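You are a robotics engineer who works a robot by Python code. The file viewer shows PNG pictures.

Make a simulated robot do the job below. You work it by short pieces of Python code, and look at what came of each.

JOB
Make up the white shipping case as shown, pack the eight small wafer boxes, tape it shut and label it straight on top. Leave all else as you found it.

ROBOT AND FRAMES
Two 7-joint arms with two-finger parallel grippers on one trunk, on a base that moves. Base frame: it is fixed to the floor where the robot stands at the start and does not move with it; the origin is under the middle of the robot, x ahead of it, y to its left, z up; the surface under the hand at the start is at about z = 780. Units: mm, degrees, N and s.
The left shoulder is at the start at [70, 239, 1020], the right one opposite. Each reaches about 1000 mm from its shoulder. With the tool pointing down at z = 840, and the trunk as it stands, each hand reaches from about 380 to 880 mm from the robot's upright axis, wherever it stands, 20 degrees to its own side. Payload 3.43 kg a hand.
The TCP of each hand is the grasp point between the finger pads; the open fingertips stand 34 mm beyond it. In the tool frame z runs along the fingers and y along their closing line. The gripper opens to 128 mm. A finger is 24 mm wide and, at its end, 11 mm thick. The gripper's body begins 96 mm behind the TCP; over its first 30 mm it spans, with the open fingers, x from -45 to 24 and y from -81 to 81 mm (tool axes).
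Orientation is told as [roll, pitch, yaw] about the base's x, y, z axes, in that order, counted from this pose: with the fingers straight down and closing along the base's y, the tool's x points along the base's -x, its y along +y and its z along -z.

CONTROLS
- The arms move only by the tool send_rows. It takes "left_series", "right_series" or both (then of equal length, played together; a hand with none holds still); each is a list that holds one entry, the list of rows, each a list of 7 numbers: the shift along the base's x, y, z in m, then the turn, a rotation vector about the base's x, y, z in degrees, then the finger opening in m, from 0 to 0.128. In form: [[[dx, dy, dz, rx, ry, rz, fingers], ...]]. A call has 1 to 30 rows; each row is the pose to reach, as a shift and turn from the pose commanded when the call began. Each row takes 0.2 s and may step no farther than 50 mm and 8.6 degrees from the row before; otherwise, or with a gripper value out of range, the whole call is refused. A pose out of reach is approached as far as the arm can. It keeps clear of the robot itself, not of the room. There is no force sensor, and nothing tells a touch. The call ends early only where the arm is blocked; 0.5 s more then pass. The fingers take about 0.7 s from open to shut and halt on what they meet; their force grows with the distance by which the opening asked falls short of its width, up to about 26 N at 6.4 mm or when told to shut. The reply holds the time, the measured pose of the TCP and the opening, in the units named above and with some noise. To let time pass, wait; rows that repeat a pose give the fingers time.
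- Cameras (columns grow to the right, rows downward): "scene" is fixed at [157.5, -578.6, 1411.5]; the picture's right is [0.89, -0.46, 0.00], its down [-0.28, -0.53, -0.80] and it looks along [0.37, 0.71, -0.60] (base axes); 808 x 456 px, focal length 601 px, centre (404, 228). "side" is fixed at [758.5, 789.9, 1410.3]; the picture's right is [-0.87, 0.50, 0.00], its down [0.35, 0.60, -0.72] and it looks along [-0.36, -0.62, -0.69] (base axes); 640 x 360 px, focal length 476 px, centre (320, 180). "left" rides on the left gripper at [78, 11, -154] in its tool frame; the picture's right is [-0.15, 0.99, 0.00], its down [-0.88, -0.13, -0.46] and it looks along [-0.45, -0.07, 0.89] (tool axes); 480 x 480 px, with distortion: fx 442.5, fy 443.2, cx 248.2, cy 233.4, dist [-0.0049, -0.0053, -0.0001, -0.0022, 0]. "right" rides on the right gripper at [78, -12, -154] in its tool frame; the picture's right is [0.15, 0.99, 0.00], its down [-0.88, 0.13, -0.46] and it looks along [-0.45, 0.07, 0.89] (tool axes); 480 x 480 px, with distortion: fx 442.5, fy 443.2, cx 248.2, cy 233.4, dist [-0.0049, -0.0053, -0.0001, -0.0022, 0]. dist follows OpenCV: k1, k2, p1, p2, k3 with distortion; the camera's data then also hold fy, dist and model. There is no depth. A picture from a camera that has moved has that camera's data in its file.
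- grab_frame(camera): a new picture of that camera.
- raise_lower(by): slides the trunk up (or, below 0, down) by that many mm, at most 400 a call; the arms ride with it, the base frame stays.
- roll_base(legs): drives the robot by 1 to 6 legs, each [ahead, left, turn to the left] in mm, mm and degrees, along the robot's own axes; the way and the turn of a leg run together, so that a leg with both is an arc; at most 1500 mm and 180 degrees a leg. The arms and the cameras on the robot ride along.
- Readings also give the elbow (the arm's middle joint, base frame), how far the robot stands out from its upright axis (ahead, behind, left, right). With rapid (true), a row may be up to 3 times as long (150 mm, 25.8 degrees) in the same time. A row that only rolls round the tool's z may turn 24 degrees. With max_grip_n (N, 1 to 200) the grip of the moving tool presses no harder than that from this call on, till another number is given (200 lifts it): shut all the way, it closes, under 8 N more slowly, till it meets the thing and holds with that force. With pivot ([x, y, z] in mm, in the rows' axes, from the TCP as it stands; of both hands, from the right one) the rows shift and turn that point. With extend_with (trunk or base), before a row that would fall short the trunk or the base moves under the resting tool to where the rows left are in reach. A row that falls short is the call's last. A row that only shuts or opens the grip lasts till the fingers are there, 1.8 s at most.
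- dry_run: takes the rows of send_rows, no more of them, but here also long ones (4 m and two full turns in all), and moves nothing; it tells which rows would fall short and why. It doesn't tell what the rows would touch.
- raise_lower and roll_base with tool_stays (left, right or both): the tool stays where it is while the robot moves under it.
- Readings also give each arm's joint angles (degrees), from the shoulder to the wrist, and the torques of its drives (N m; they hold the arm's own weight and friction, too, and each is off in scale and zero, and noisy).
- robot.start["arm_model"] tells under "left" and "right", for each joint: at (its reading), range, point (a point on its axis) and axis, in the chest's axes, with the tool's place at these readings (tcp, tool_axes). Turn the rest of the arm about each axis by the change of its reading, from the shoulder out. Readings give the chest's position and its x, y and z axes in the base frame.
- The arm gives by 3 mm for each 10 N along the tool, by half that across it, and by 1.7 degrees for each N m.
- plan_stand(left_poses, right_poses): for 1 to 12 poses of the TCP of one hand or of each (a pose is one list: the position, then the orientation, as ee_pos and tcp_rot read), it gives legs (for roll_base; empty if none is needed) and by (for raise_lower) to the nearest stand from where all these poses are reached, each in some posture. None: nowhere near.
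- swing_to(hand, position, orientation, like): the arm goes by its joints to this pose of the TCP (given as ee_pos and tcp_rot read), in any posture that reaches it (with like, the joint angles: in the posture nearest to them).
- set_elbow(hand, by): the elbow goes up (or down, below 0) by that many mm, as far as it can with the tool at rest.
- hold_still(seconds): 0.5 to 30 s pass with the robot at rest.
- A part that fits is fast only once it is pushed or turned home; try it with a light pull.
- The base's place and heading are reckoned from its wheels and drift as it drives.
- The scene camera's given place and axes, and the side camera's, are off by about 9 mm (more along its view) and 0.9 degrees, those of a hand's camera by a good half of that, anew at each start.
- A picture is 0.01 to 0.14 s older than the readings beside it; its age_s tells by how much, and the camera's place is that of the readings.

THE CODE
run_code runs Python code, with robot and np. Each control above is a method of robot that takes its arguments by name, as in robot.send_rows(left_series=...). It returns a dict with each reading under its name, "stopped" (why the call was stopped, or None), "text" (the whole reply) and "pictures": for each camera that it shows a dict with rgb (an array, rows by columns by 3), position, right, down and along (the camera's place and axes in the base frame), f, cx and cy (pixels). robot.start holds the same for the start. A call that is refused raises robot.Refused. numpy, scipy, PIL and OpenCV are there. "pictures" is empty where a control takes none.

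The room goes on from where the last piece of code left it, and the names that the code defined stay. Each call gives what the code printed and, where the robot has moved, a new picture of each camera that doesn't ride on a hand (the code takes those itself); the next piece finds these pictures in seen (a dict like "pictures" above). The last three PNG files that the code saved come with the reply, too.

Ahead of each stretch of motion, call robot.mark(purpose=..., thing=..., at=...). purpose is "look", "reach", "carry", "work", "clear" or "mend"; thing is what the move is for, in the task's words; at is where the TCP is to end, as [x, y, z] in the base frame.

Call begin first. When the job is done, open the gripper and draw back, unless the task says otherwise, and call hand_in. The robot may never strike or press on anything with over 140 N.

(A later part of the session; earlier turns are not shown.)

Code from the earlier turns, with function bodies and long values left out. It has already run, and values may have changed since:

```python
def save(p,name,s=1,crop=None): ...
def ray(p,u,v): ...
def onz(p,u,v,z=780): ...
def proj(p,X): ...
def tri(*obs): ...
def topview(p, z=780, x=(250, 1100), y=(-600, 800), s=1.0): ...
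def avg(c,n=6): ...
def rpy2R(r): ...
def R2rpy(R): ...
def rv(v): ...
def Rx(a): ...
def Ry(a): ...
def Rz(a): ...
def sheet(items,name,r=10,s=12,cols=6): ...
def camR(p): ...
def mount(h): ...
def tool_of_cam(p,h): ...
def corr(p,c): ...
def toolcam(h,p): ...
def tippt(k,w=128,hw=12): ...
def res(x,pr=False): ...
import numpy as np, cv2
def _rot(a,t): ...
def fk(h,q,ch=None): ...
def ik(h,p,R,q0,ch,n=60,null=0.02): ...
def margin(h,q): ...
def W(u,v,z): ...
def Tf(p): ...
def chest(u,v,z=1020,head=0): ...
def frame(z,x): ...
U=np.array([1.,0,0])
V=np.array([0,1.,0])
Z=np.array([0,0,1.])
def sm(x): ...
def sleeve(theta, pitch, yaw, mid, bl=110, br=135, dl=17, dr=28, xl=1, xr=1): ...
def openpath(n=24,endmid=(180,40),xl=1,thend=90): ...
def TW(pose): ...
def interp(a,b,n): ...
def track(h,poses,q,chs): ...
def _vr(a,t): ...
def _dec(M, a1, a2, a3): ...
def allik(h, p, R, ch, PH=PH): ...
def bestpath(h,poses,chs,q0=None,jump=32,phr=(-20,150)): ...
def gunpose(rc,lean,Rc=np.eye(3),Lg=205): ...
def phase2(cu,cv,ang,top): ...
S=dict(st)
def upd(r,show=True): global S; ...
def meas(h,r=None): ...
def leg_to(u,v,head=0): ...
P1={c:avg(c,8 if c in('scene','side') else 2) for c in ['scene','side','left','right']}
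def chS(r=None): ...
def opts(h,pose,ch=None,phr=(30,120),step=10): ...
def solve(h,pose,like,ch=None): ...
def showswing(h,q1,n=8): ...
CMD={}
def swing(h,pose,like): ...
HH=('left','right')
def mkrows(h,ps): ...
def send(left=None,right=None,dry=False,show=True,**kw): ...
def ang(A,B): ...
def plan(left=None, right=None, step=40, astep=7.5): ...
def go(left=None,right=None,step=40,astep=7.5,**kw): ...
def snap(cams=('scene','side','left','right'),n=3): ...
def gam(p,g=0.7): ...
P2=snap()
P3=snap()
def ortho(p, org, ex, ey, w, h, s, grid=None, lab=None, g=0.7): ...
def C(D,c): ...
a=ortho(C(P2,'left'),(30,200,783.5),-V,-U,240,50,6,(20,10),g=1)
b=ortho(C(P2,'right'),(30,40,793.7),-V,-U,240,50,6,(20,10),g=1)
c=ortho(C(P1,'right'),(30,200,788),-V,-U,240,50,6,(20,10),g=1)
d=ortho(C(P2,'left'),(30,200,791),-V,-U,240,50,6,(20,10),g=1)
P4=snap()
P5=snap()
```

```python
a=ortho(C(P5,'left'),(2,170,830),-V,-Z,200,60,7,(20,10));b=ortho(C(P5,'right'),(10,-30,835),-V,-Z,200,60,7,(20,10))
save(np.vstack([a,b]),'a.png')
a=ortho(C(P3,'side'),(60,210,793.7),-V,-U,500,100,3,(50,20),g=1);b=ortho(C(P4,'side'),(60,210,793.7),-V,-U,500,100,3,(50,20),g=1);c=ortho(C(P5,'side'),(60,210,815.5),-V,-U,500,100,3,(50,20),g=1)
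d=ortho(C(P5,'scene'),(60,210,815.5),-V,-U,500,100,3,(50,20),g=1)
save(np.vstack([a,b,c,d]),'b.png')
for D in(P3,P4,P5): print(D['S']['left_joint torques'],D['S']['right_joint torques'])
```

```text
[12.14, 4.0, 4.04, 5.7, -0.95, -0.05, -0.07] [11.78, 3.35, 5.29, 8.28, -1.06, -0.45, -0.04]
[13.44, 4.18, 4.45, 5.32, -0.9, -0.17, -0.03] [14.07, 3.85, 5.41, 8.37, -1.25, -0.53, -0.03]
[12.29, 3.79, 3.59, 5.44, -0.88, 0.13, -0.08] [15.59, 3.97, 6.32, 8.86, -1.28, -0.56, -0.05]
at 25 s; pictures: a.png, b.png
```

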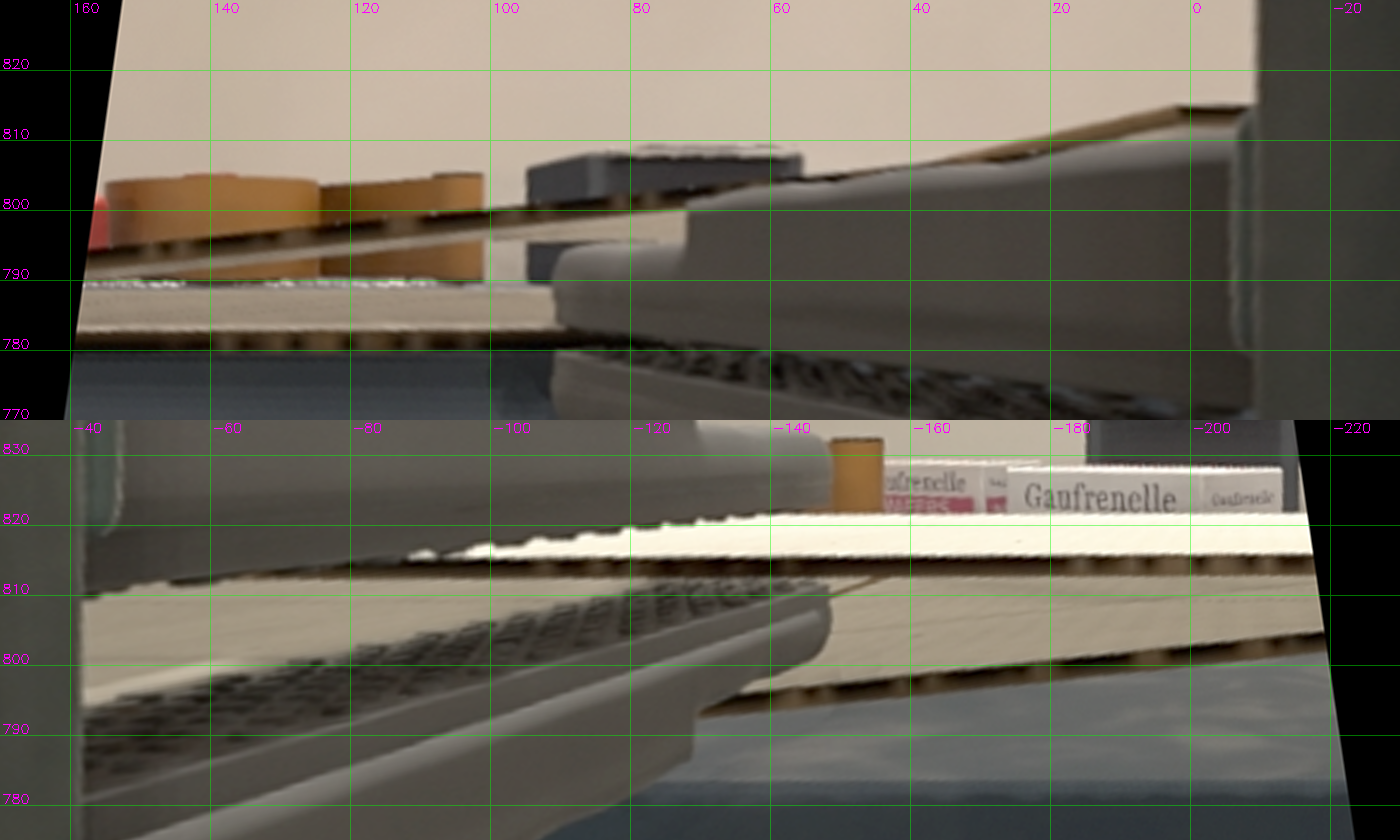

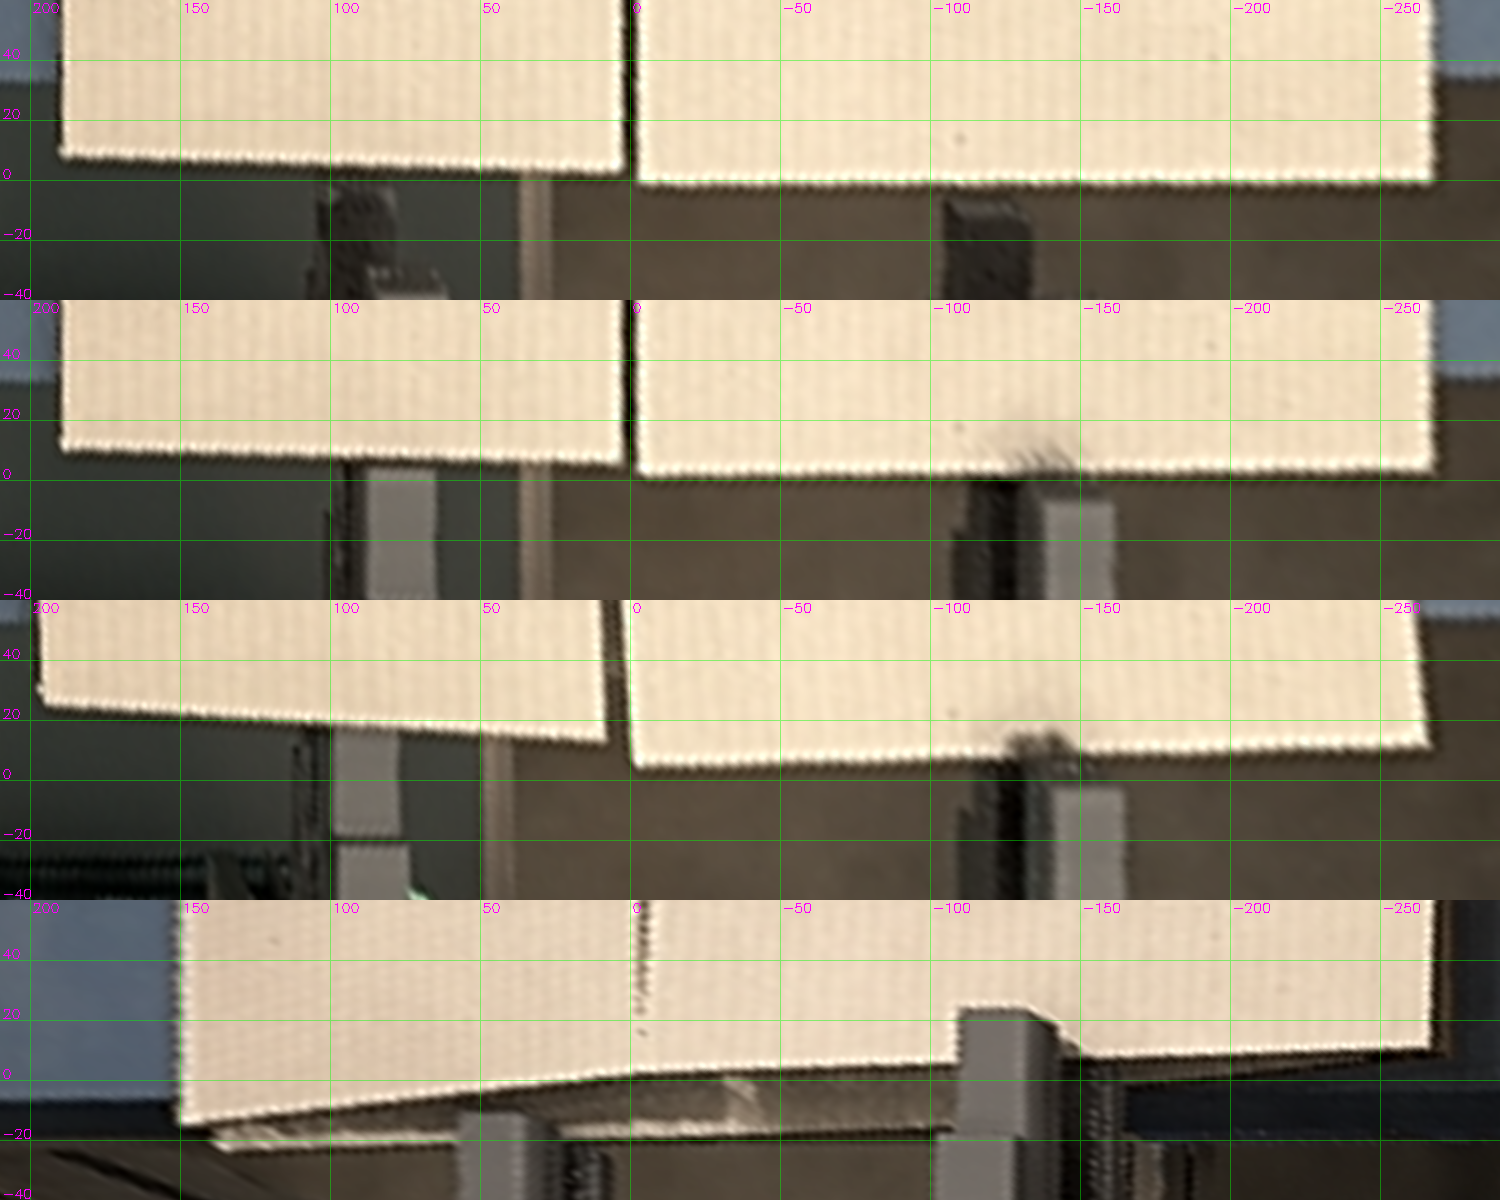

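```python
robot.mark(purpose='reach',thing='lower long flap of the flat case',at=W(-21,80,782).tolist())
go(left=[(None,None,0,2),(None,None,7,2),([-21,80,782],None,7,5),(None,None,0,2)],
   right=[([-21,-135,814],None,0,2),(None,None,0,2),([-33,-132,814],None,0,5),(None,None,0,2)])
P6=snap()
def flatcheck(D,zt):
    a=ortho(C(D,'side'),(60,210,zt),-V,-U,500,120,3,(50,20),g=1);d=ortho(C(D,'scene'),(60,210,zt),-V,-U,500,120,3,(50,20),g=1);e=ortho(C(D,'scene'),(60,210,783.5),-V,-U,500,120,3,(50,20),g=1)
    save(np.vstack([a,d,e]),'b.png')
flatcheck(P6,815.5)
```

```text
t 28.5 stopped: None | base [-229.1, 66.2, 17.5] chest z 1261.0
  left T [-22.6  79.5 781.9] z [1.0, 0.0, 0.0] x [-0.0, 1.0, -0.0] w 2.4 q [ 30  27 -96  99 -63 -86  18]
  right T [ -32.6 -132.7  813.6] z [1.0, -0.0, -0.01] x [-0.0, -1.0, -0.0] w 3.0 q [ 28  31 -93 108 -63 -87  14]
at 29 s; pictures: scene, side, b.png
```

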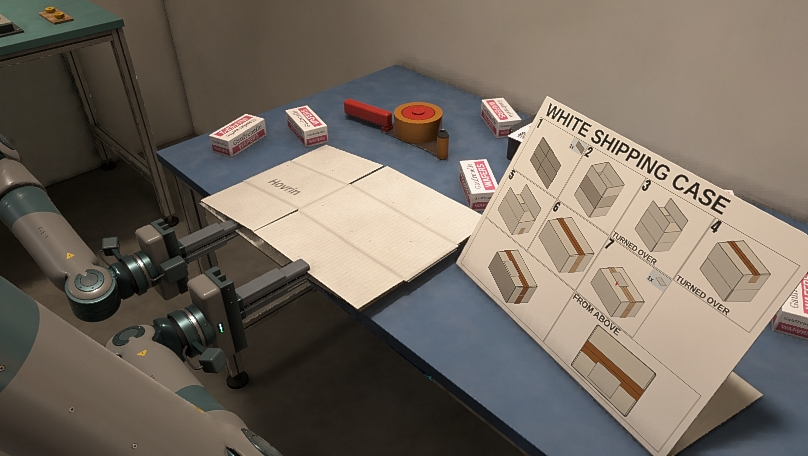

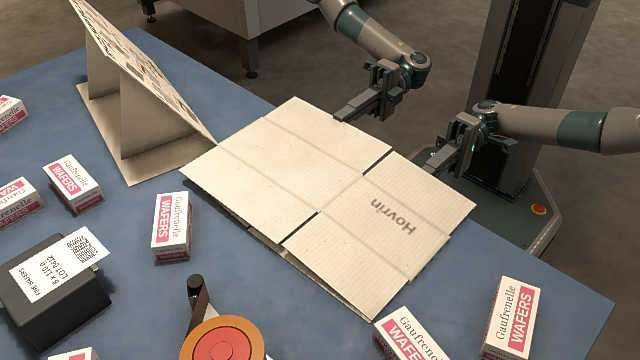

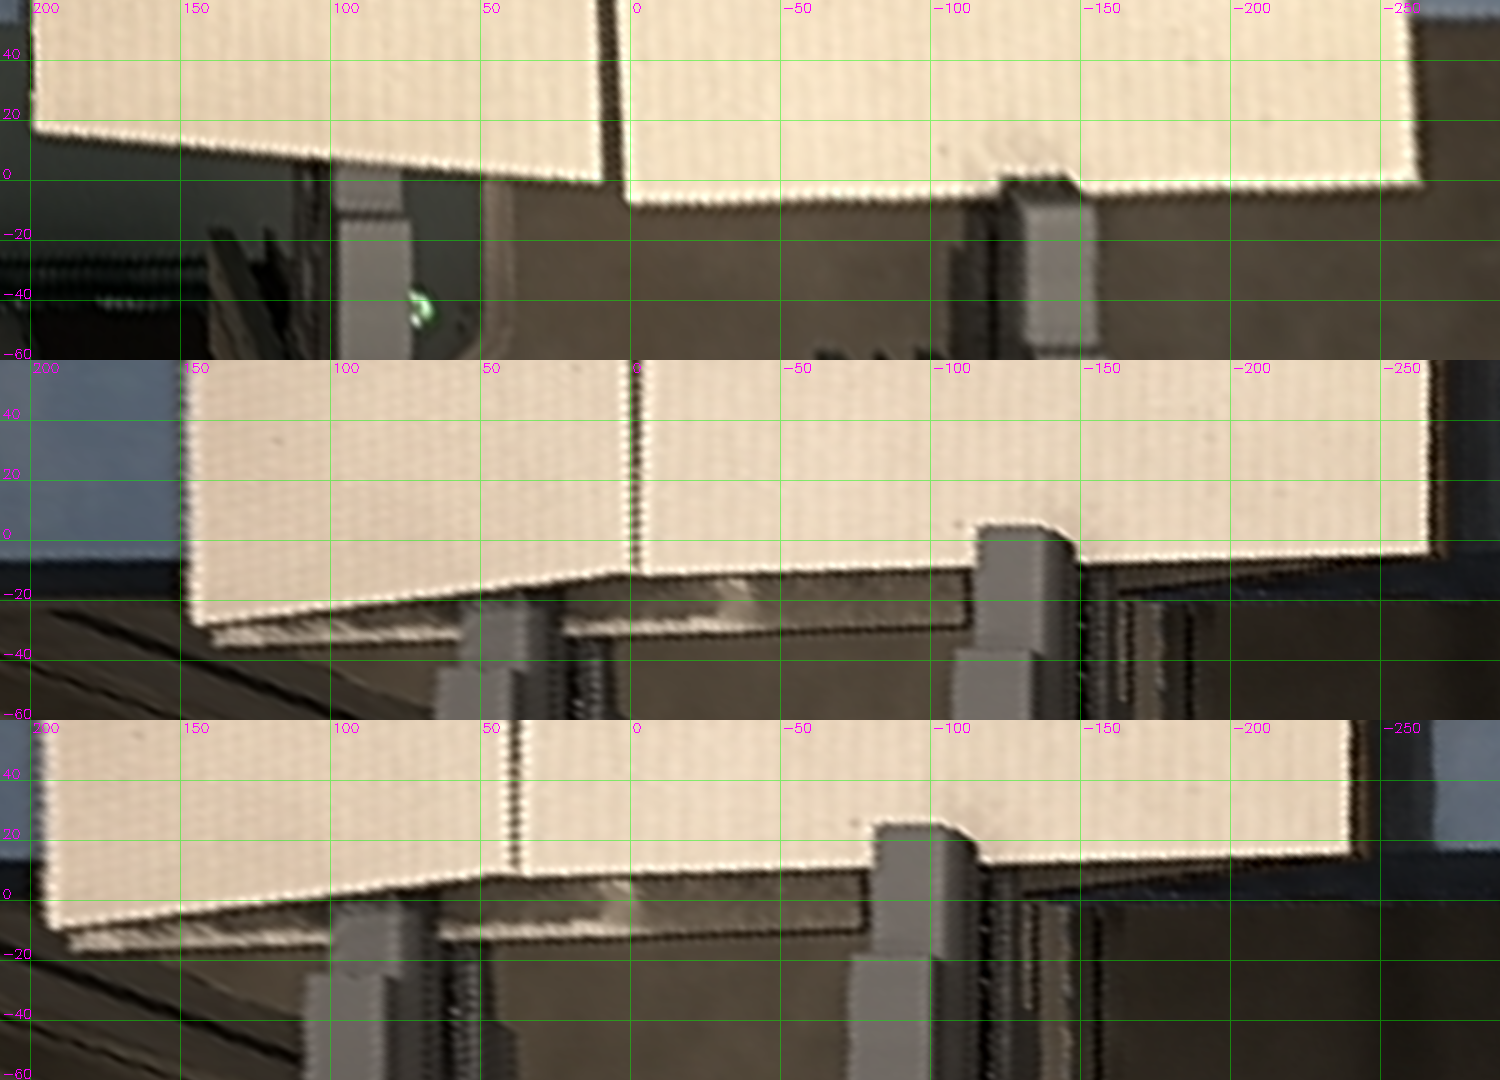

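```python
robot.mark(purpose='reach',thing='upper long flap of the flat case',at=W(-10,-132,814).tolist())
go(right=[([-33,-132,816],None,8,2),([-10,-132,816],None,8,5),([-10,-132,814],None,0,2)])
P7=snap()
flatcheck(P7,815.5)
```

```text
t 30.6 stopped: None | base [-229.1, 66.2, 17.5] chest z 1261.0
  left T [-22.4  79.4 781.7] z [1.0, 0.01, -0.0] x [-0.01, 1.0, 0.0] w 2.4 q [ 30  27 -96  99 -63 -86  18]
  right T [ -10.4 -130.7  813.7] z [1.0, -0.0, -0.01] x [-0.0, -1.0, -0.0] w 3.0 q [ 30  31 -92 105 -61 -85  14]
at 31 s; pictures: scene, side, b.png
```

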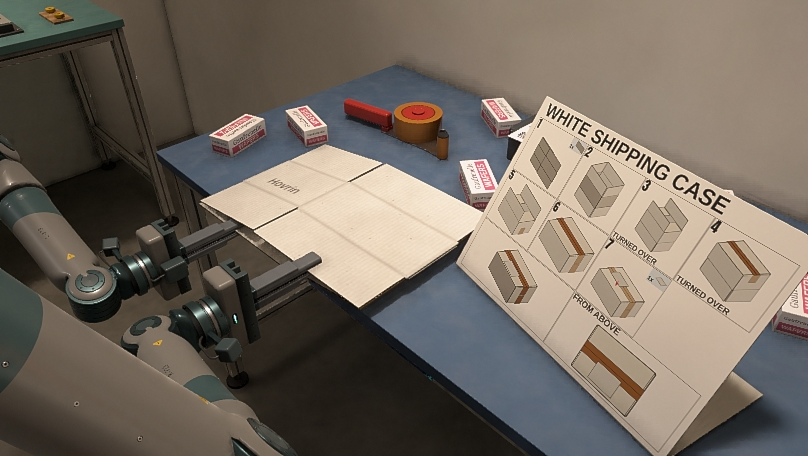

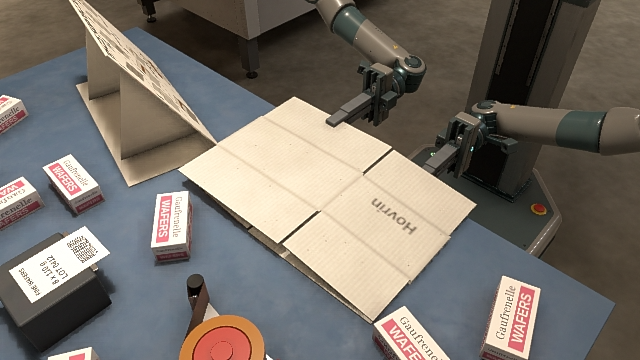

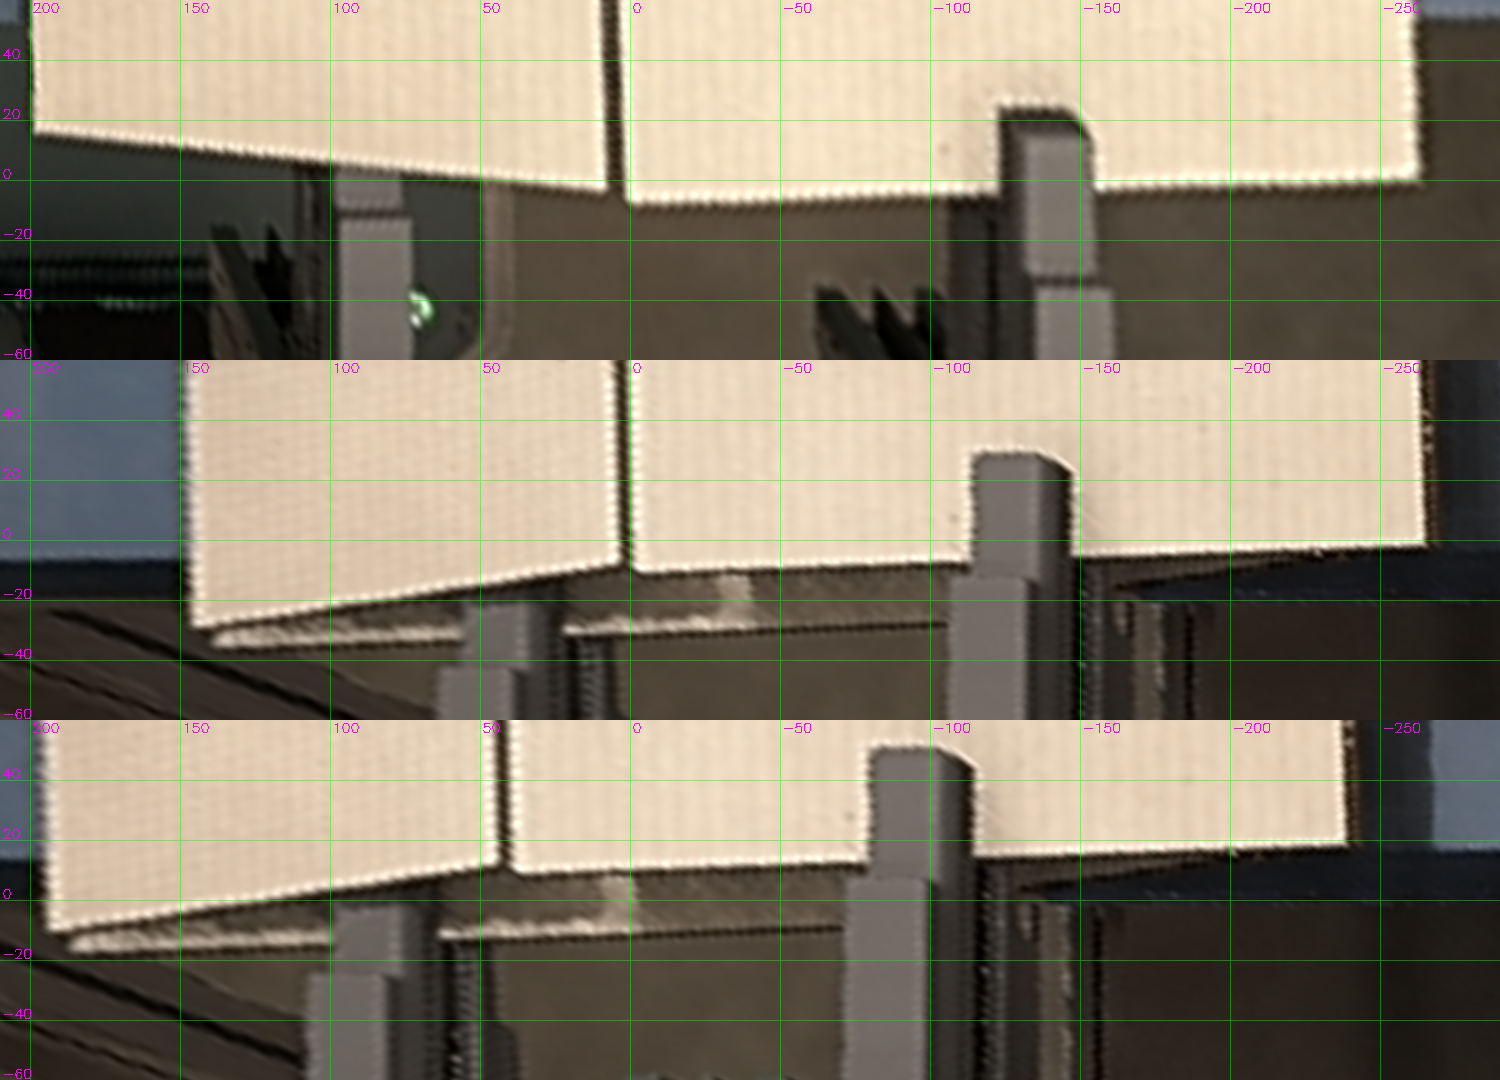

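```python
TZ=780.5
def phase2(cu,cv,ang_,top):
    Rc=Rz(ang_);c=np.array([cu,cv,0.]);Pc=lambda a,b,z:c+Rc@np.array([a,b,z]);D={}
    t=[(-149,top-55,-20),(-149,top-10,-18),(-140,top+10,-10),(-100,top+11,0),(-50,top+11,8),(0,top+11,14),(50,top+11,20),(100,top+11,25),(138,top+11,28),(149,top-5,28),(149,top-55,28),(152,top-55,5)]
    D['tape']=('left',[gunpose(Pc(a,0,z),l,Rc,190) for a,z,l in t])
    D['hold']=('right',[(Pc(60,-10,top+15),Rc@frame([0.2,1,-0.2],Z)),(Pc(30,-60,top+15),Rc@frame([0.2,1,-0.2],Z)),(Pc(0,-110,top+15),Rc@frame([0.2,1,-0.2],Z))])
    D['shortL']=('left',[(Pc(170,0,top+100),Rc@frame(-Z-0.1*U,U)),(Pc(130,0,top+70),Rc@frame(-Z,U)),(Pc(90,0,top),Rc@frame(-Z,U))])
    D['shortR']=('right',[(Pc(-170,0,top+100),Rc@frame(-Z+0.1*U,-U)),(Pc(-130,0,top+70),Rc@frame(-Z,-U)),(Pc(-90,0,top),Rc@frame(-Z,-U))])
    if top>950:
        D['flipL']=('left',[(Pc(0,129,z),Rc@Ry(a)@frame(-V,U)) for a,z in zip(np.linspace(0,-180,10),[935]+[990]*8+[840])])
        D['flipR']=('right',[(Pc(0,-129,z),Rc@Ry(a)@frame(V,U)) for a,z in zip(np.linspace(0,-180,10),[935]+[990]*8+[840])])
    D['gun']=('left',[(np.array([460,180,z]),frame(-Z,V)) for z in(815,900)])
    return D
for a_ in(0,15):
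 D=phase2(195,40,a_,997)
 for ub in(-300,-340):
  for vb in(-250,-150,-50,50,150,250):
   line=f'{a_} {ub} {vb} tape:'
   for dz in(-200,-100,0,100,200,300,400):
    ch=chest(ub,vb,1020+dz);h,ps=D['tape'];v,ph,Q=bestpath(h,[TW(p) for p in ps],ch,jump=45,phr=(20,130))
    line+=f' {dz}:{v:.0f}'+(f'({ph})' if Q is None else '')
   ch=chest(ub,vb,1200)
   print(line,{k:int(bestpath(h,[TW(p) for p in ps],ch,jump=45,phr=(30,120))[0]) for k,(h,ps) in D.items() if k!='tape'})
```

```text
0 -300 -250 tape: -200:-99(8) -100:14 0:11 100:8 200:10 300:15 400:-99(9) {'hold': 15, 'shortL': 15, 'shortR': -2, 'flipL': 4, 'flipR': 15, 'gun': 15}
0 -300 -150 tape: -200:-99(8) -100:6 0:-99(1) 100:-99(1) 200:-99(1) 300:3 400:13 {'hold': 15, 'shortL': 15, 'shortR': 10, 'flipL': 3, 'flipR': 15, 'gun': 15}
0 -300 -50 tape: -200:12 -100:-99(1) 0:-99(1) 100:-99(1) 200:-99(1) 300:-99(1) 400:6 {'hold': 15, 'shortL': 15, 'shortR': 15, 'flipL': 3, 'flipR': 15, 'gun': 15}
0 -300 50 tape: -200:10 -100:-99(1) 0:-99(1) 100:-99(1) 200:-99(1) 300:-99(1) 400:4 {'hold': 15, 'shortL': 15, 'shortR': 7, 'flipL': 9, 'flipR': 7, 'gun': 15}
0 -300 150 tape: -200:13 -100:0 0:-99(1) 100:-99(1) 200:-99(1) 300:-99(1) 400:7 {'hold': 15, 'shortL': 15, 'shortR': -99, 'flipL': 15, 'flipR': 3, 'gun': 15}
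0 -300 250 tape: -200:-99(8) -100:9 0:1 100:-99(1) 200:-99(1) 300:5 400:15 {'hold': 15, 'shortL': -99, 'shortR': -99, 'flipL': 15, 'flipR': 3, 'gun': -99}
0 -340 -250 tape: -200:-99(7) -100:-99(8) 0:-99(8) 100:13 200:-99(10) 300:-99(9) 400:-99(8) {'hold': 15, 'shortL': 15, 'shortR': 0, 'flipL': 5, 'flipR': 15, 'gun': -99}
0 -340 -150 tape: -200:-99(8) -100:-99(9) 0:4 100:1 200:3 300:8 400:-99(9) {'hold': 15, 'shortL': 15, 'shortR': 12, 'flipL': 3, 'flipR': 15, 'gun': 15}
0 -340 -50 tape: -200:-99(8) -100:4 0:-99(1) 100:-99(1) 200:-99(1) 300:1 400:-99(10) {'hold': 15, 'shortL': 15, 'shortR': 15, 'flipL': 2, 'flipR': 15, 'gun': 15}
0 -340 50 tape: -200:-99(8) -100:2 0:-99(1) 100:-99(1) 200:-99(1) 300:-99(1) 400:-99(10) {'hold': 15, 'shortL': 15, 'shortR': 12, 'flipL': 10, 'flipR': 8, 'gun': 15}
0 -340 150 tape: -200:-99(8) -100:5 0:-99(1) 100:-99(1) 200:-99(1) 300:2 400:-99(10) {'hold': 15, 'shortL': 7, 'shortR': 3, 'flipL': 15, 'flipR': 2, 'gun': -99}
0 -340 250 tape: -200:-99(7) -100:-99(8) 0:6 100:3 200:5 300:-99(11) 400:-99(9) {'hold': 15, 'shortL': -99, 'shortR': -99, 'flipL': 15, 'flipR': 3, 'gun': -99}
15 -300 -250 tape: -200:9 -100:5 0:-99(1) 100:-99(1) 200:-99(1) 300:2 400:12 {'hold': 15, 'shortL': 15, 'shortR': 3, 'flipL': 3, 'flipR': 15, 'gun': 15}
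15 -300 -150 tape: -200:9 -100:-99(1) 0:-99(1) 100:-99(1) 200:-99(1) 300:-99(1) 400:3 {'hold': 15, 'shortL': 15, 'shortR': 15, 'flipL': 4, 'flipR': 15, 'gun': 15}
15 -300 -50 tape: -200:5 -100:-99(1) 0:-99(1) 100:-99(1) 200:-99(1) 300:-99(1) 400:-99(1) {'hold': 15, 'shortL': 15, 'shortR': 14, 'flipL': 10, 'flipR': 6, 'gun': 15}
15 -300 50 tape: -200:6 -100:-99(1) 0:-99(1) 100:-99(1) 200:-99(1) 300:-99(1) 400:-99(2) {'hold': 15, 'shortL': 15, 'shortR': 3, 'flipL': 15, 'flipR': 2, 'gun': 15}
15 -300 150 tape: -200:12 -100:-99(1) 0:-99(1) 100:-99(1) 200:-99(1) 300:-99(1) 400:6 {'hold': 15, 'shortL': 15, 'shortR': -99, 'flipL': 14, 'flipR': 2, 'gun': 15}
15 -300 250 tape: -200:15 -100:11 0:4 100:1 200:2 300:8 400:15 {'hold': 15, 'shortL': 7, 'shortR': -99, 'flipL': 15, 'flipR': 4, 'gun': -99}
15 -340 -250 tape: -200:-99(8) -100:9 0:1 100:-99(1) 200:0 300:6 400:-99(9) {'hold': 15, 'shortL': 15, 'shortR': 3, 'flipL': 3, 'flipR': 15, 'gun': -99}
15 -340 -150 tape: -200:12 -100:-99(1) 0:-99(1) 100:-99(1) 200:-99(1) 300:-99(1) 400:7 {'hold': 15, 'shortL': 15, 'shortR': 15, 'flipL': 2, 'flipR': 13, 'gun': 15}
15 -340 -50 tape: -200:9 -100:-99(1) 0:-99(1) 100:-99(1) 200:-99(1) 300:-99(1) 400:3 {'hold': 15, 'shortL': 15, 'shortR': 15, 'flipL': 12, 'flipR': 5, 'gun': 15}
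15 -340 50 tape: -200:10 -100:-99(1) 0:-99(1) 100:-99(1) 200:-99(1) 300:-99(1) 400:4 {'hold': 15, 'shortL': 15, 'shortR': 8, 'flipL': 15, 'flipR': 3, 'gun': 15}
15 -340 150 tape: -200:15 -100:4 0:-99(1) 100:-99(1) 200:-99(1) 300:-99(1) 400:10 {'hold': 15, 'shortL': 15, 'shortR': 1, 'flipL': 15, 'flipR': 3, 'gun': -99}
15 -340 250 tape: -200:15 -100:15 0:8 100:5 200:6 300:11 400:15 {'hold': 15, 'shortL': -99, 'shortR': 0, 'flipL': 15, 'flipR': 5, 'gun': -99}
at 31 s; pictures: none, as the robot has not moved
```

```python
CL,CW=270.,190.
L0=CMD['left'];R0c=CMD['right'];TH0=np.degrees(np.arcsin(29/190));Rk0=Rz(1.8)
# case frame: a along the sleeve, b along the lower long wall, n its inward normal
def kaxes(Rk): return Rk@U,-(Rk@V),Rk@Z
a0,b0,n0=kaxes(Rk0);A0=L0[0]+(34-26)*a0-110.5*b0+1.5*n0
def hands(theta,Rk,mid):
    a,b,n=kaxes(Rk);t=np.radians(theta);t0=np.radians(TH0);e=CW*(np.cos(t)*b+np.sin(t)*n)
    A=np.array(mid,float)-(CL*b+e)/2;D=Rk@Rk0.T
    pl=A+D@(L0[0]-A0);pr=A+D@(R0c[0]-A0)+CW*((np.cos(t)-np.cos(t0))*b+(np.sin(t)-np.sin(t0))*n)
    cs=[A-1.5*n*2,A+e,A+e+CL*b,A+CL*b-3*n]
    return (pl,D@L0[1],0),(pr,D@R0c[1],0),np.array(cs+[c+313*a for c in cs])
mid0=A0+(CL*b0+CW*(np.cos(np.radians(TH0))*b0+np.sin(np.radians(TH0))*n0))/2;print(mid0)
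def opath(n,end,bulge):
    out=[]
    for s in np.linspace(0,1,n+1)[1:]:
        th=TH0+(90-TH0)*sm(s/0.55);pi=90*sm((s-0.08)/0.7);ya=1.8-91.8*sm((s-0.35)/0.65)
        Rk=Rz(ya)@Ry(pi);mid=mid0+(np.array([end[0],end[1],0])-mid0)*sm(s)*[1,1,0]+U*bulge*np.sin(np.pi*s)**2+V*70*sm(s/0.4)*(1-sm(s))
        c=hands(th,Rk,mid)[2];mid[2]+=780.5+8*sm(s/0.2)+55*sm((s-.15)/0.4)-c[:,2].min()
        out.append(hands(th,Rk,mid))
    return out
def boxpts(lo,hi,n=4): return np.array(np.meshgrid(*[np.linspace(a,b,n) for a,b in zip(lo,hi)])).reshape(3,-1).T
def hand_boxes(w): return [((-12,-w/2-11,-12),(12,w/2+11,34)),((-12,-w/2-20,-96),(12,w/2+20,-12)),((-45,-81,-126),(24,81,-96)),((-36,-81,-158),(36,81,-126)),((-48,-48,-290),(48,48,-158)),((55,-32,-195),(112,32,-138))]
def hpts(ps): return np.vstack([boxpts(*b,5) for b in hand_boxes(ps[2])])@ps[1].T+ps[0]
def hdist(ps,X):
    Y=(X-ps[0])@ps[1];return min(np.linalg.norm(np.maximum(np.maximum(np.array(lo)-Y,Y-np.array(hi)),0),axis=1).min() for lo,hi in hand_boxes(ps[2]))
def hh(l,r): return min(hdist(l,hpts(r)),hdist(r,hpts(l)))
for end in((-60,180),(-20,140),(20,100)):
  for bulge in(0,60,120):
    pa=opath(30,end,bulge);line=f'{end} {bulge} '
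    for i,h in enumerate(HH):
        v,ph,Q=bestpath(h,[TW(x[i][:2]) for x in pa],chS(),np.array(S[h+'_joint angles']));line+=f'| {h} {v:.0f} '+(f'{ph}' if Q is None else f'{ph[::6]} {Q[-1].round()}')
    print(line,'hh',round(min(hh(x[0],x[1]) for x in pa)))
```

```text
[ -9.3 -38.1 798. ]
(-60, 180) 0 | left -99 9| right -1 [np.float64(95.0), np.float64(90.0), np.float64(100.0), np.float64(100.0), np.float64(100.0)] [106.   4. -89.  95. 108. -91.  92.] hh 18
(-60, 180) 60 | left -99 10| right 5 [np.float64(85.0), np.float64(80.0), np.float64(95.0), np.float64(95.0), np.float64(95.0)] [103.   4. -85.  95. 105. -95.  93.] hh 18
(-60, 180) 120 | left 6 [np.float64(90.0), np.float64(90.0), np.float64(80.0), np.float64(80.0), np.float64(80.0)] [  97.   53.  -77.  112.  103. -106. -119.]| right 12 [np.float64(80.0), np.float64(75.0), np.float64(95.0), np.float64(95.0), np.float64(95.0)] [103.   4. -85.  95. 105. -95.  93.] hh 18
(-20, 140) 0 | left -99 9| right 1 [np.float64(90.0), np.float64(80.0), np.float64(90.0), np.float64(90.0), np.float64(90.0)] [100.   8. -82.  92. 102. -99.  87.] hh 18
(-20, 140) 60 | left -99 11| right 8 [np.float64(80.0), np.float64(75.0), np.float64(90.0), np.float64(90.0), np.float64(90.0)] [100.   8. -82.  92. 102. -99.  87.] hh 18
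(-20, 140) 120 | left 9 [np.float64(90.0), np.float64(90.0), np.float64(85.0), np.float64(85.0), np.float64(85.0)] [ 101.   46.  -83.  105.  103. -103. -120.]| right 13 [np.float64(75.0), np.float64(75.0), np.float64(95.0), np.float64(95.0), np.float64(95.0)] [103.   8. -87.  92. 105. -95.  86.] hh 18
(20, 100) 0 | left -99 10| right 3 [np.float64(90.0), np.float64(80.0), np.float64(90.0), np.float64(90.0), np.float64(90.0)] [100.  12. -84.  89. 102. -99.  79.] hh 18
(20, 100) 60 | left 3 [np.float64(90.0), np.float64(90.0), np.float64(75.0), np.float64(75.0), np.float64(75.0)] [  91.   37.  -70.   97.   95. -111. -119.]| right 9 [np.float64(80.0), np.float64(75.0), np.float64(90.0), np.float64(90.0), np.float64(90.0)] [100.  12. -84.  89. 102. -99.  79.] hh 18
(20, 100) 120 | left 12 [np.float64(85.0), np.float64(85.0), np.float64(80.0), np.float64(80.0), np.float64(85.0)] [  99.   38.  -83.   97.  101. -103. -121.]| right 15 [np.float64(70.0), np.float64(70.0), np.float64(95.0), np.float64(100.0), np.float64(100.0)] [106.  12. -93.  89. 108. -92.  77.] hh 18
at 31 s; pictures: none, as the robot has not moved
```

```python
def obox(c,ang_,dims): return (np.array(c,float),Rz(ang_),np.array(dims,float)/2)
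OB={'b1':obox((167,345,801),14,(116,54,41)),'b2':obox((301,275,801),74,(116,54,41)),'b3':obox((391,-154,801),52,(116,54,41)),'gun':obox((480,130,810),0,(110,310,60)),'disp':obox((600,-130,825),0,(130,120,90))}
sc=C(P1,'scene');sd=C(P1,'side')
cTL=tri((sc,546,96),(sd,106.5,56));print('card top left',Tf(cTL[0]),cTL[1])
cBL=Tf(onz(sc,457.5,263,782));cBR=Tf(onz(sc,668,457,782));print(cBL,cBR,'base far',Tf(onz(sd,129.5,186,782)),Tf(onz(sd,76,85,782)))
cTL=Tf(cTL[0]);ex=(cBR-cBL)/np.linalg.norm(cBR-cBL);ey=cTL-cBL;ey-=ex*(ey@ex);hgt=np.linalg.norm(ey);ey/=hgt
OB['card']=((cBL+cBR)/2+ey*hgt/2,np.stack([ex,ey,np.cross(ex,ey)],1),np.array([np.linalg.norm(cBR-cBL)/2,hgt/2,3]))
def odist(X,skip=()):
    d={k:np.linalg.norm(np.maximum(np.abs((X-c)@R)-hf,0),axis=1).min() for k,(c,R,hf) in OB.items() if k not in skip};k=min(d,key=d.get);return k,round(d[k])
def spts(cs):
    s=np.linspace(0,1,12)[:,None,None];t=np.linspace(0,1,12)[None,:,None]
    return np.vstack([((cs[i]*(1-s)+cs[(i+1)%4]*s)*(1-t)+(cs[i+4]*(1-s)+cs[(i+1)%4+4]*s)*t).reshape(-1,3) for i in range(4)])
def opath(n,end,bulge):
    out=[]
    for s in np.linspace(0,1,n+1)[1:]:
        th=TH0+(90-TH0)*sm(s/0.55);pi=90*sm((s-0.08)/0.7);ya=1.8-91.8*sm((s-0.35)/0.65)
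        Rk=Rz(ya)@Ry(pi);mid=mid0+(np.array([end[0],end[1],0])-mid0)*sm(s)*[1,1,0]+U*bulge*sm((s-0.12)/0.33)*(1-sm((s-.5)/.5))+V*70*sm(s/0.3)*(1-sm(s))
        c=hands(th,Rk,mid)[2];mid[2]+=780.5+8*sm(s/0.12)+55*sm((s-.08)/0.25)-c[:,2].min()
        out.append(hands(th,Rk,mid))
    return out
pa=opath(30,(-40,165),130)
print([odist(spts(x[2])) for x in pa])
for i,h in enumerate(HH):
    ps=[CMD[h]]+[x[i] for x in pa];print(h,max(np.linalg.norm(ps[j+1][0]-ps[j][0]) for j in range(30)),max(ang(ps[j+1][1],ps[j][1]) for j in range(30)),bestpath(h,[TW(x[i][:2]) for x in pa],chS(),np.array(S[h+'_joint angles']))[0])
r=send(left=[x[0] for x in pa],right=[x[1] for x in pa],dry=True);print(r.keys())
```

```text
card top left [ 347.1 -303.1 1044.4] [0.4, 0.4]
[ 205.7 -270.1  782. ] [ 120.4 -681.6  782. ] base far [ 385.5 -316.5  782. ] [ 290.3 -725.9  782. ]
[('b2', 12), ('b2', 5), ('b2', 0), ('b2', 0), ('b2', 0), ('b2', 0), ('b2', 4), ('b2', 13), ('b2', 20), ('b2', 22), ('b2', 22), ('b2', 22), ('b2', 22), ('b2', 32), ('b2', 47), ('b2', 56), ('b2', 62), ('b2', 66), ('b1', 52), ('b1', 40), ('b1', 34), ('b1', 31), ('b1', 30), ('b1', 31), ('b1', 34), ('b1', 38), ('b1', 43), ('b1', 48), ('b1', 51), ('b1', 52)]
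left 36.82770302112328 8.3110022595897 7.837995379565228
right 58.42690949791203 8.3110022595897 9.233769823691006
every row is in reach
dict_keys(['stopped', 'text', 'every row is in reach', 'pictures'])
at 31 s; pictures: scene, side
```

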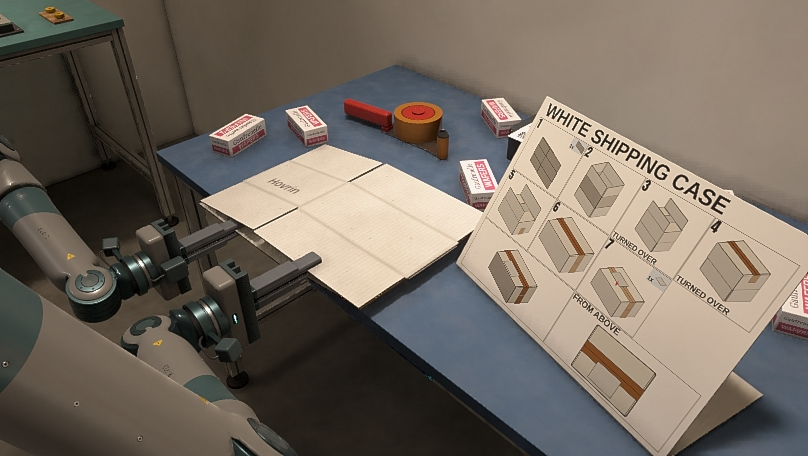

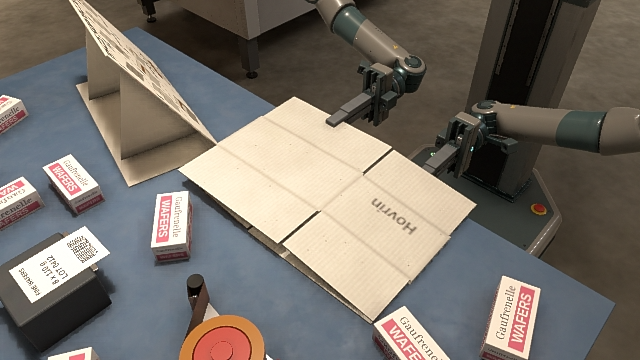

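```python
def opath(n,end,bulge):
    out=[]
    for s in np.linspace(0,1,n+1)[1:]:
        th=TH0+(90-TH0)*sm(s/0.42);pi=90*sm((s-0.2)/0.62);ya=1.8-91.8*sm((s-0.45)/0.55)
        Rk=Rz(ya)@Ry(pi);v1=mid0[1]+45*sm(s/0.42)
        mid=np.array([mid0[0]+(end[0]-mid0[0])*sm((s-.3)/.7)+bulge*sm((s-0.24)/0.3)*(1-sm((s-.6)/.4)),v1+(end[1]-mid0[1]-45)*sm((s-.38)/.62),0])
        c=hands(th,Rk,mid)[2];mid[2]+=780.5+3*sm(s/0.1)+75*sm((s-.15)/0.25)-c[:,2].min()
        out.append(hands(th,Rk,mid))
    return out
pa=opath(44,(-40,165),130)
print([odist(spts(x[2])) for x in pa[::2]],min(hh(x[0],x[1]) for x in pa))
for i,h in enumerate(HH):
    ps=[CMD[h]]+[x[i] for x in pa];print(h,max(np.linalg.norm(ps[j+1][0]-ps[j][0]) for j in range(44)),max(ang(ps[j+1][1],ps[j][1]) for j in range(44)),bestpath(h,[TW(x[i][:2]) for x in pa],chS(),np.array(S[h+'_joint angles']))[0])
print([x[0][0].round() for x in pa[:14:2]],[x[1][0].round() for x in pa[:14:2]])
r=send(left=[x[0] for x in pa[:30]],right=[x[1] for x in pa[:30]],dry=True)
ok=r['every row is in reach'] if 'every row is in reach' in r else None;print(ok)
if 'every row' in r['text'] and min(odist(spts(x[2]))[1] for x in pa)>=10:
    robot.mark(purpose='work',thing='shipping case (open it)',at=W(*pa[11][1][0]).tolist())
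    send(left=[x[0] for x in pa[:12]],right=[x[1] for x in pa[:12]])
    P8=snap();print(S['left_joint torques'],S['right_joint torques'])
    save(np.hstack([gam(P8['left']),gam(P8['right'])]),'b.png',1.5)
```

```text
[('b2', 15), ('b2', 14), ('b2', 13), ('b2', 16), ('b2', 23), ('b2', 33), ('b2', 44), ('b2', 59), ('b3', 64), ('b3', 68), ('b2', 71), ('b2', 77), ('b2', 86), ('b2', 93), ('b2', 95), ('b1', 84), ('b1', 61), ('b1', 50), ('b1', 49), ('b1', 52), ('b1', 56), ('b1', 60)] 18.02312787780924
left 27.60189789243445 6.571107236490652 11.185839080537278
right 33.72885307926947 6.571107236490652 6.140663725674671
[array([-21.,  80., 782.]), array([-21.,  81., 784.]), array([-21.,  81., 785.]), array([-20.,  79., 785.]), array([-20.,  72., 794.]), array([-22.,  61., 821.]), array([-16.,  49., 864.])] [array([ -10., -131.,  817.]), array([ -10., -127.,  835.]), array([ -10., -117.,  863.]), array([ -11., -102.,  897.]), array([-11., -80., 938.]), array([ -9., -55., 989.]), array([   9.,  -30., 1047.])]
every row is in reach

t 34.1 stopped: None | base [-229.1, 66.2, 17.5] chest z 1261.6
  left T [-19.9  54.  838.2] z [1.0, 0.0, -0.06] x [-0.01, 1.0, -0.01] w 2.4 q [ 32  26 -94 110 -56 -89   8]
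  right T [  -0.4  -43.4 1017.5] z [1.0, -0.0, -0.06] x [-0.0, -1.0, 0.01] w 3.0 q [  41   19  -83  128  -44 -100  -18]
[13.42, 1.14, 4.33, 5.77, -1.08, 0.56, -0.24] [19.02, -2.63, 7.41, 8.29, -1.57, 0.87, 0.2]
at 34 s; pictures: scene, side, b.png
```

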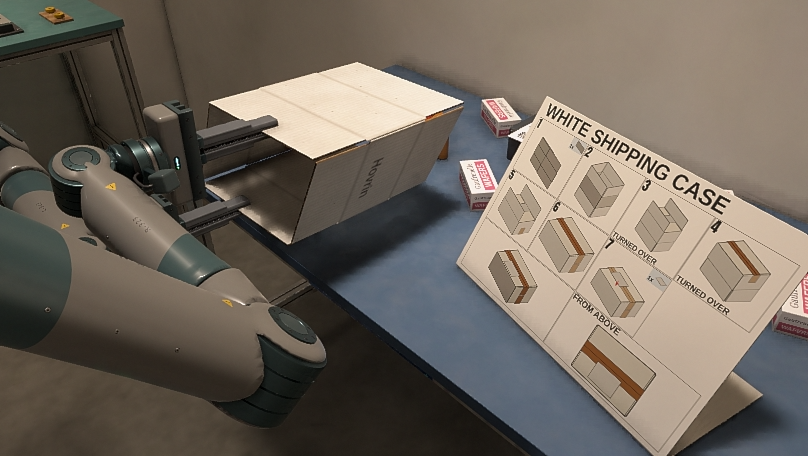

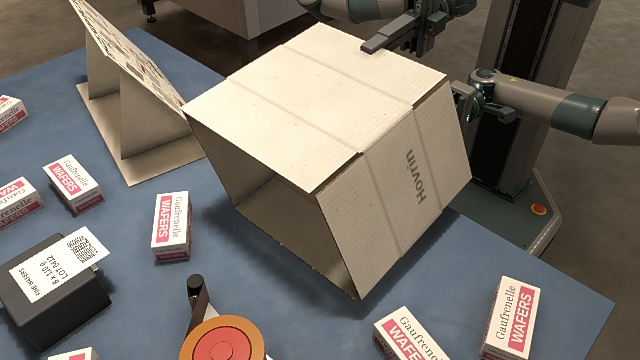

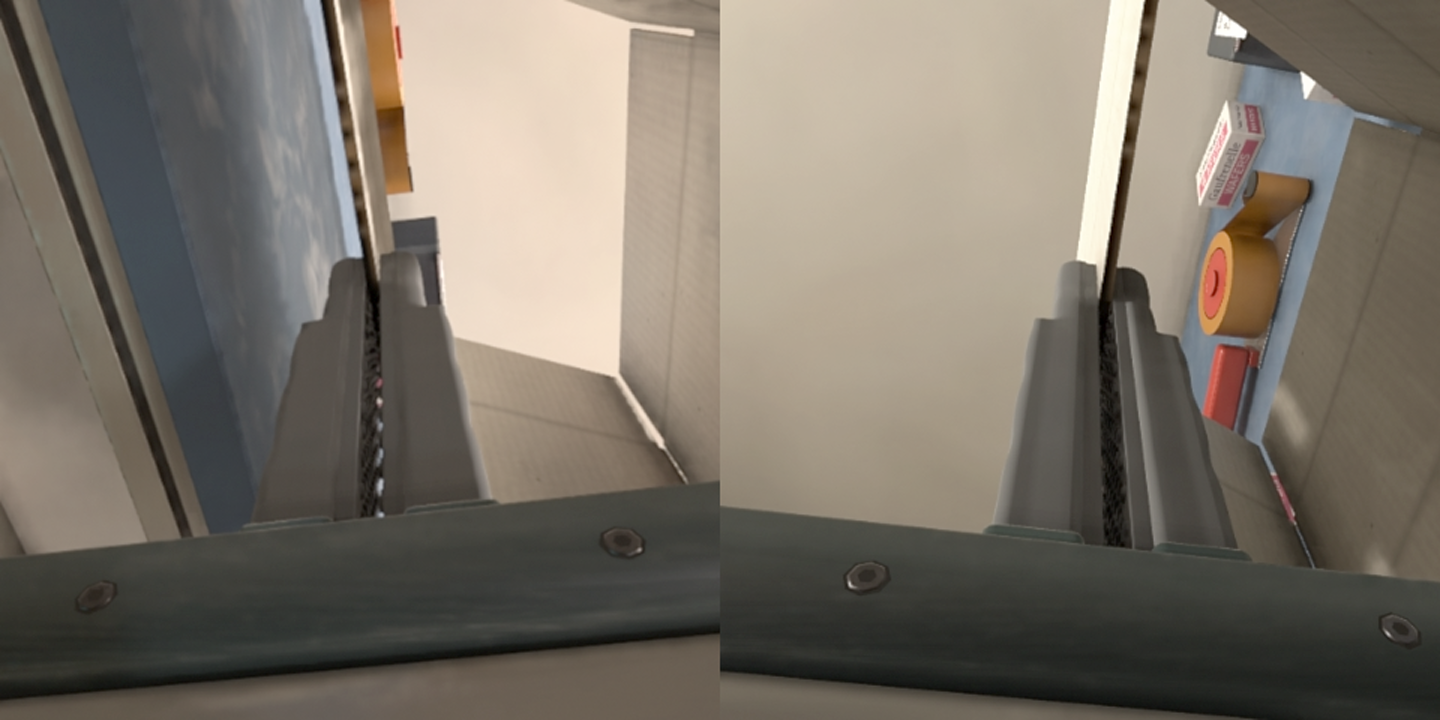

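```python
send(left=[x[0] for x in pa[12:42]],right=[x[1] for x in pa[12:42]],dry=True)
robot.mark(purpose='carry',thing='shipping case (turn it bottom up)',at=W(*pa[-1][1][0]).tolist())
rest=pa[12:40]+[pa[41],pa[43]]
send(left=[x[0] for x in rest],right=[x[1] for x in rest])
P9=snap();print(S['left_joint torques'],S['right_joint torques'])
save(np.hstack([gam(P9['left']),gam(P9['right'])]),'b.png',1.5)
```

```text
every row is in reach
t 40.7 stopped: None | base [-229.1, 66.2, 17.5] chest z 1259.4
  left T [ -14.2  262.5 1177.5] z [-0.04, 0.0, -1.0] x [1.0, 0.0, -0.04] w 2.4 q [ 104   50  -85  108  106 -103 -120]
  right T [ -38.    69.6 1174.7] z [-0.03, -0.01, -1.0] x [-1.0, -0.0, 0.03] w 3.0 q [ 102    5  -81   93  104 -100   91]
[21.98, -2.96, 8.98, -2.31, 0.55, 0.34, -0.22] [27.26, 2.02, 9.7, -0.57, -0.15, 0.18, 0.07]
at 41 s; pictures: scene, side, b.png
```

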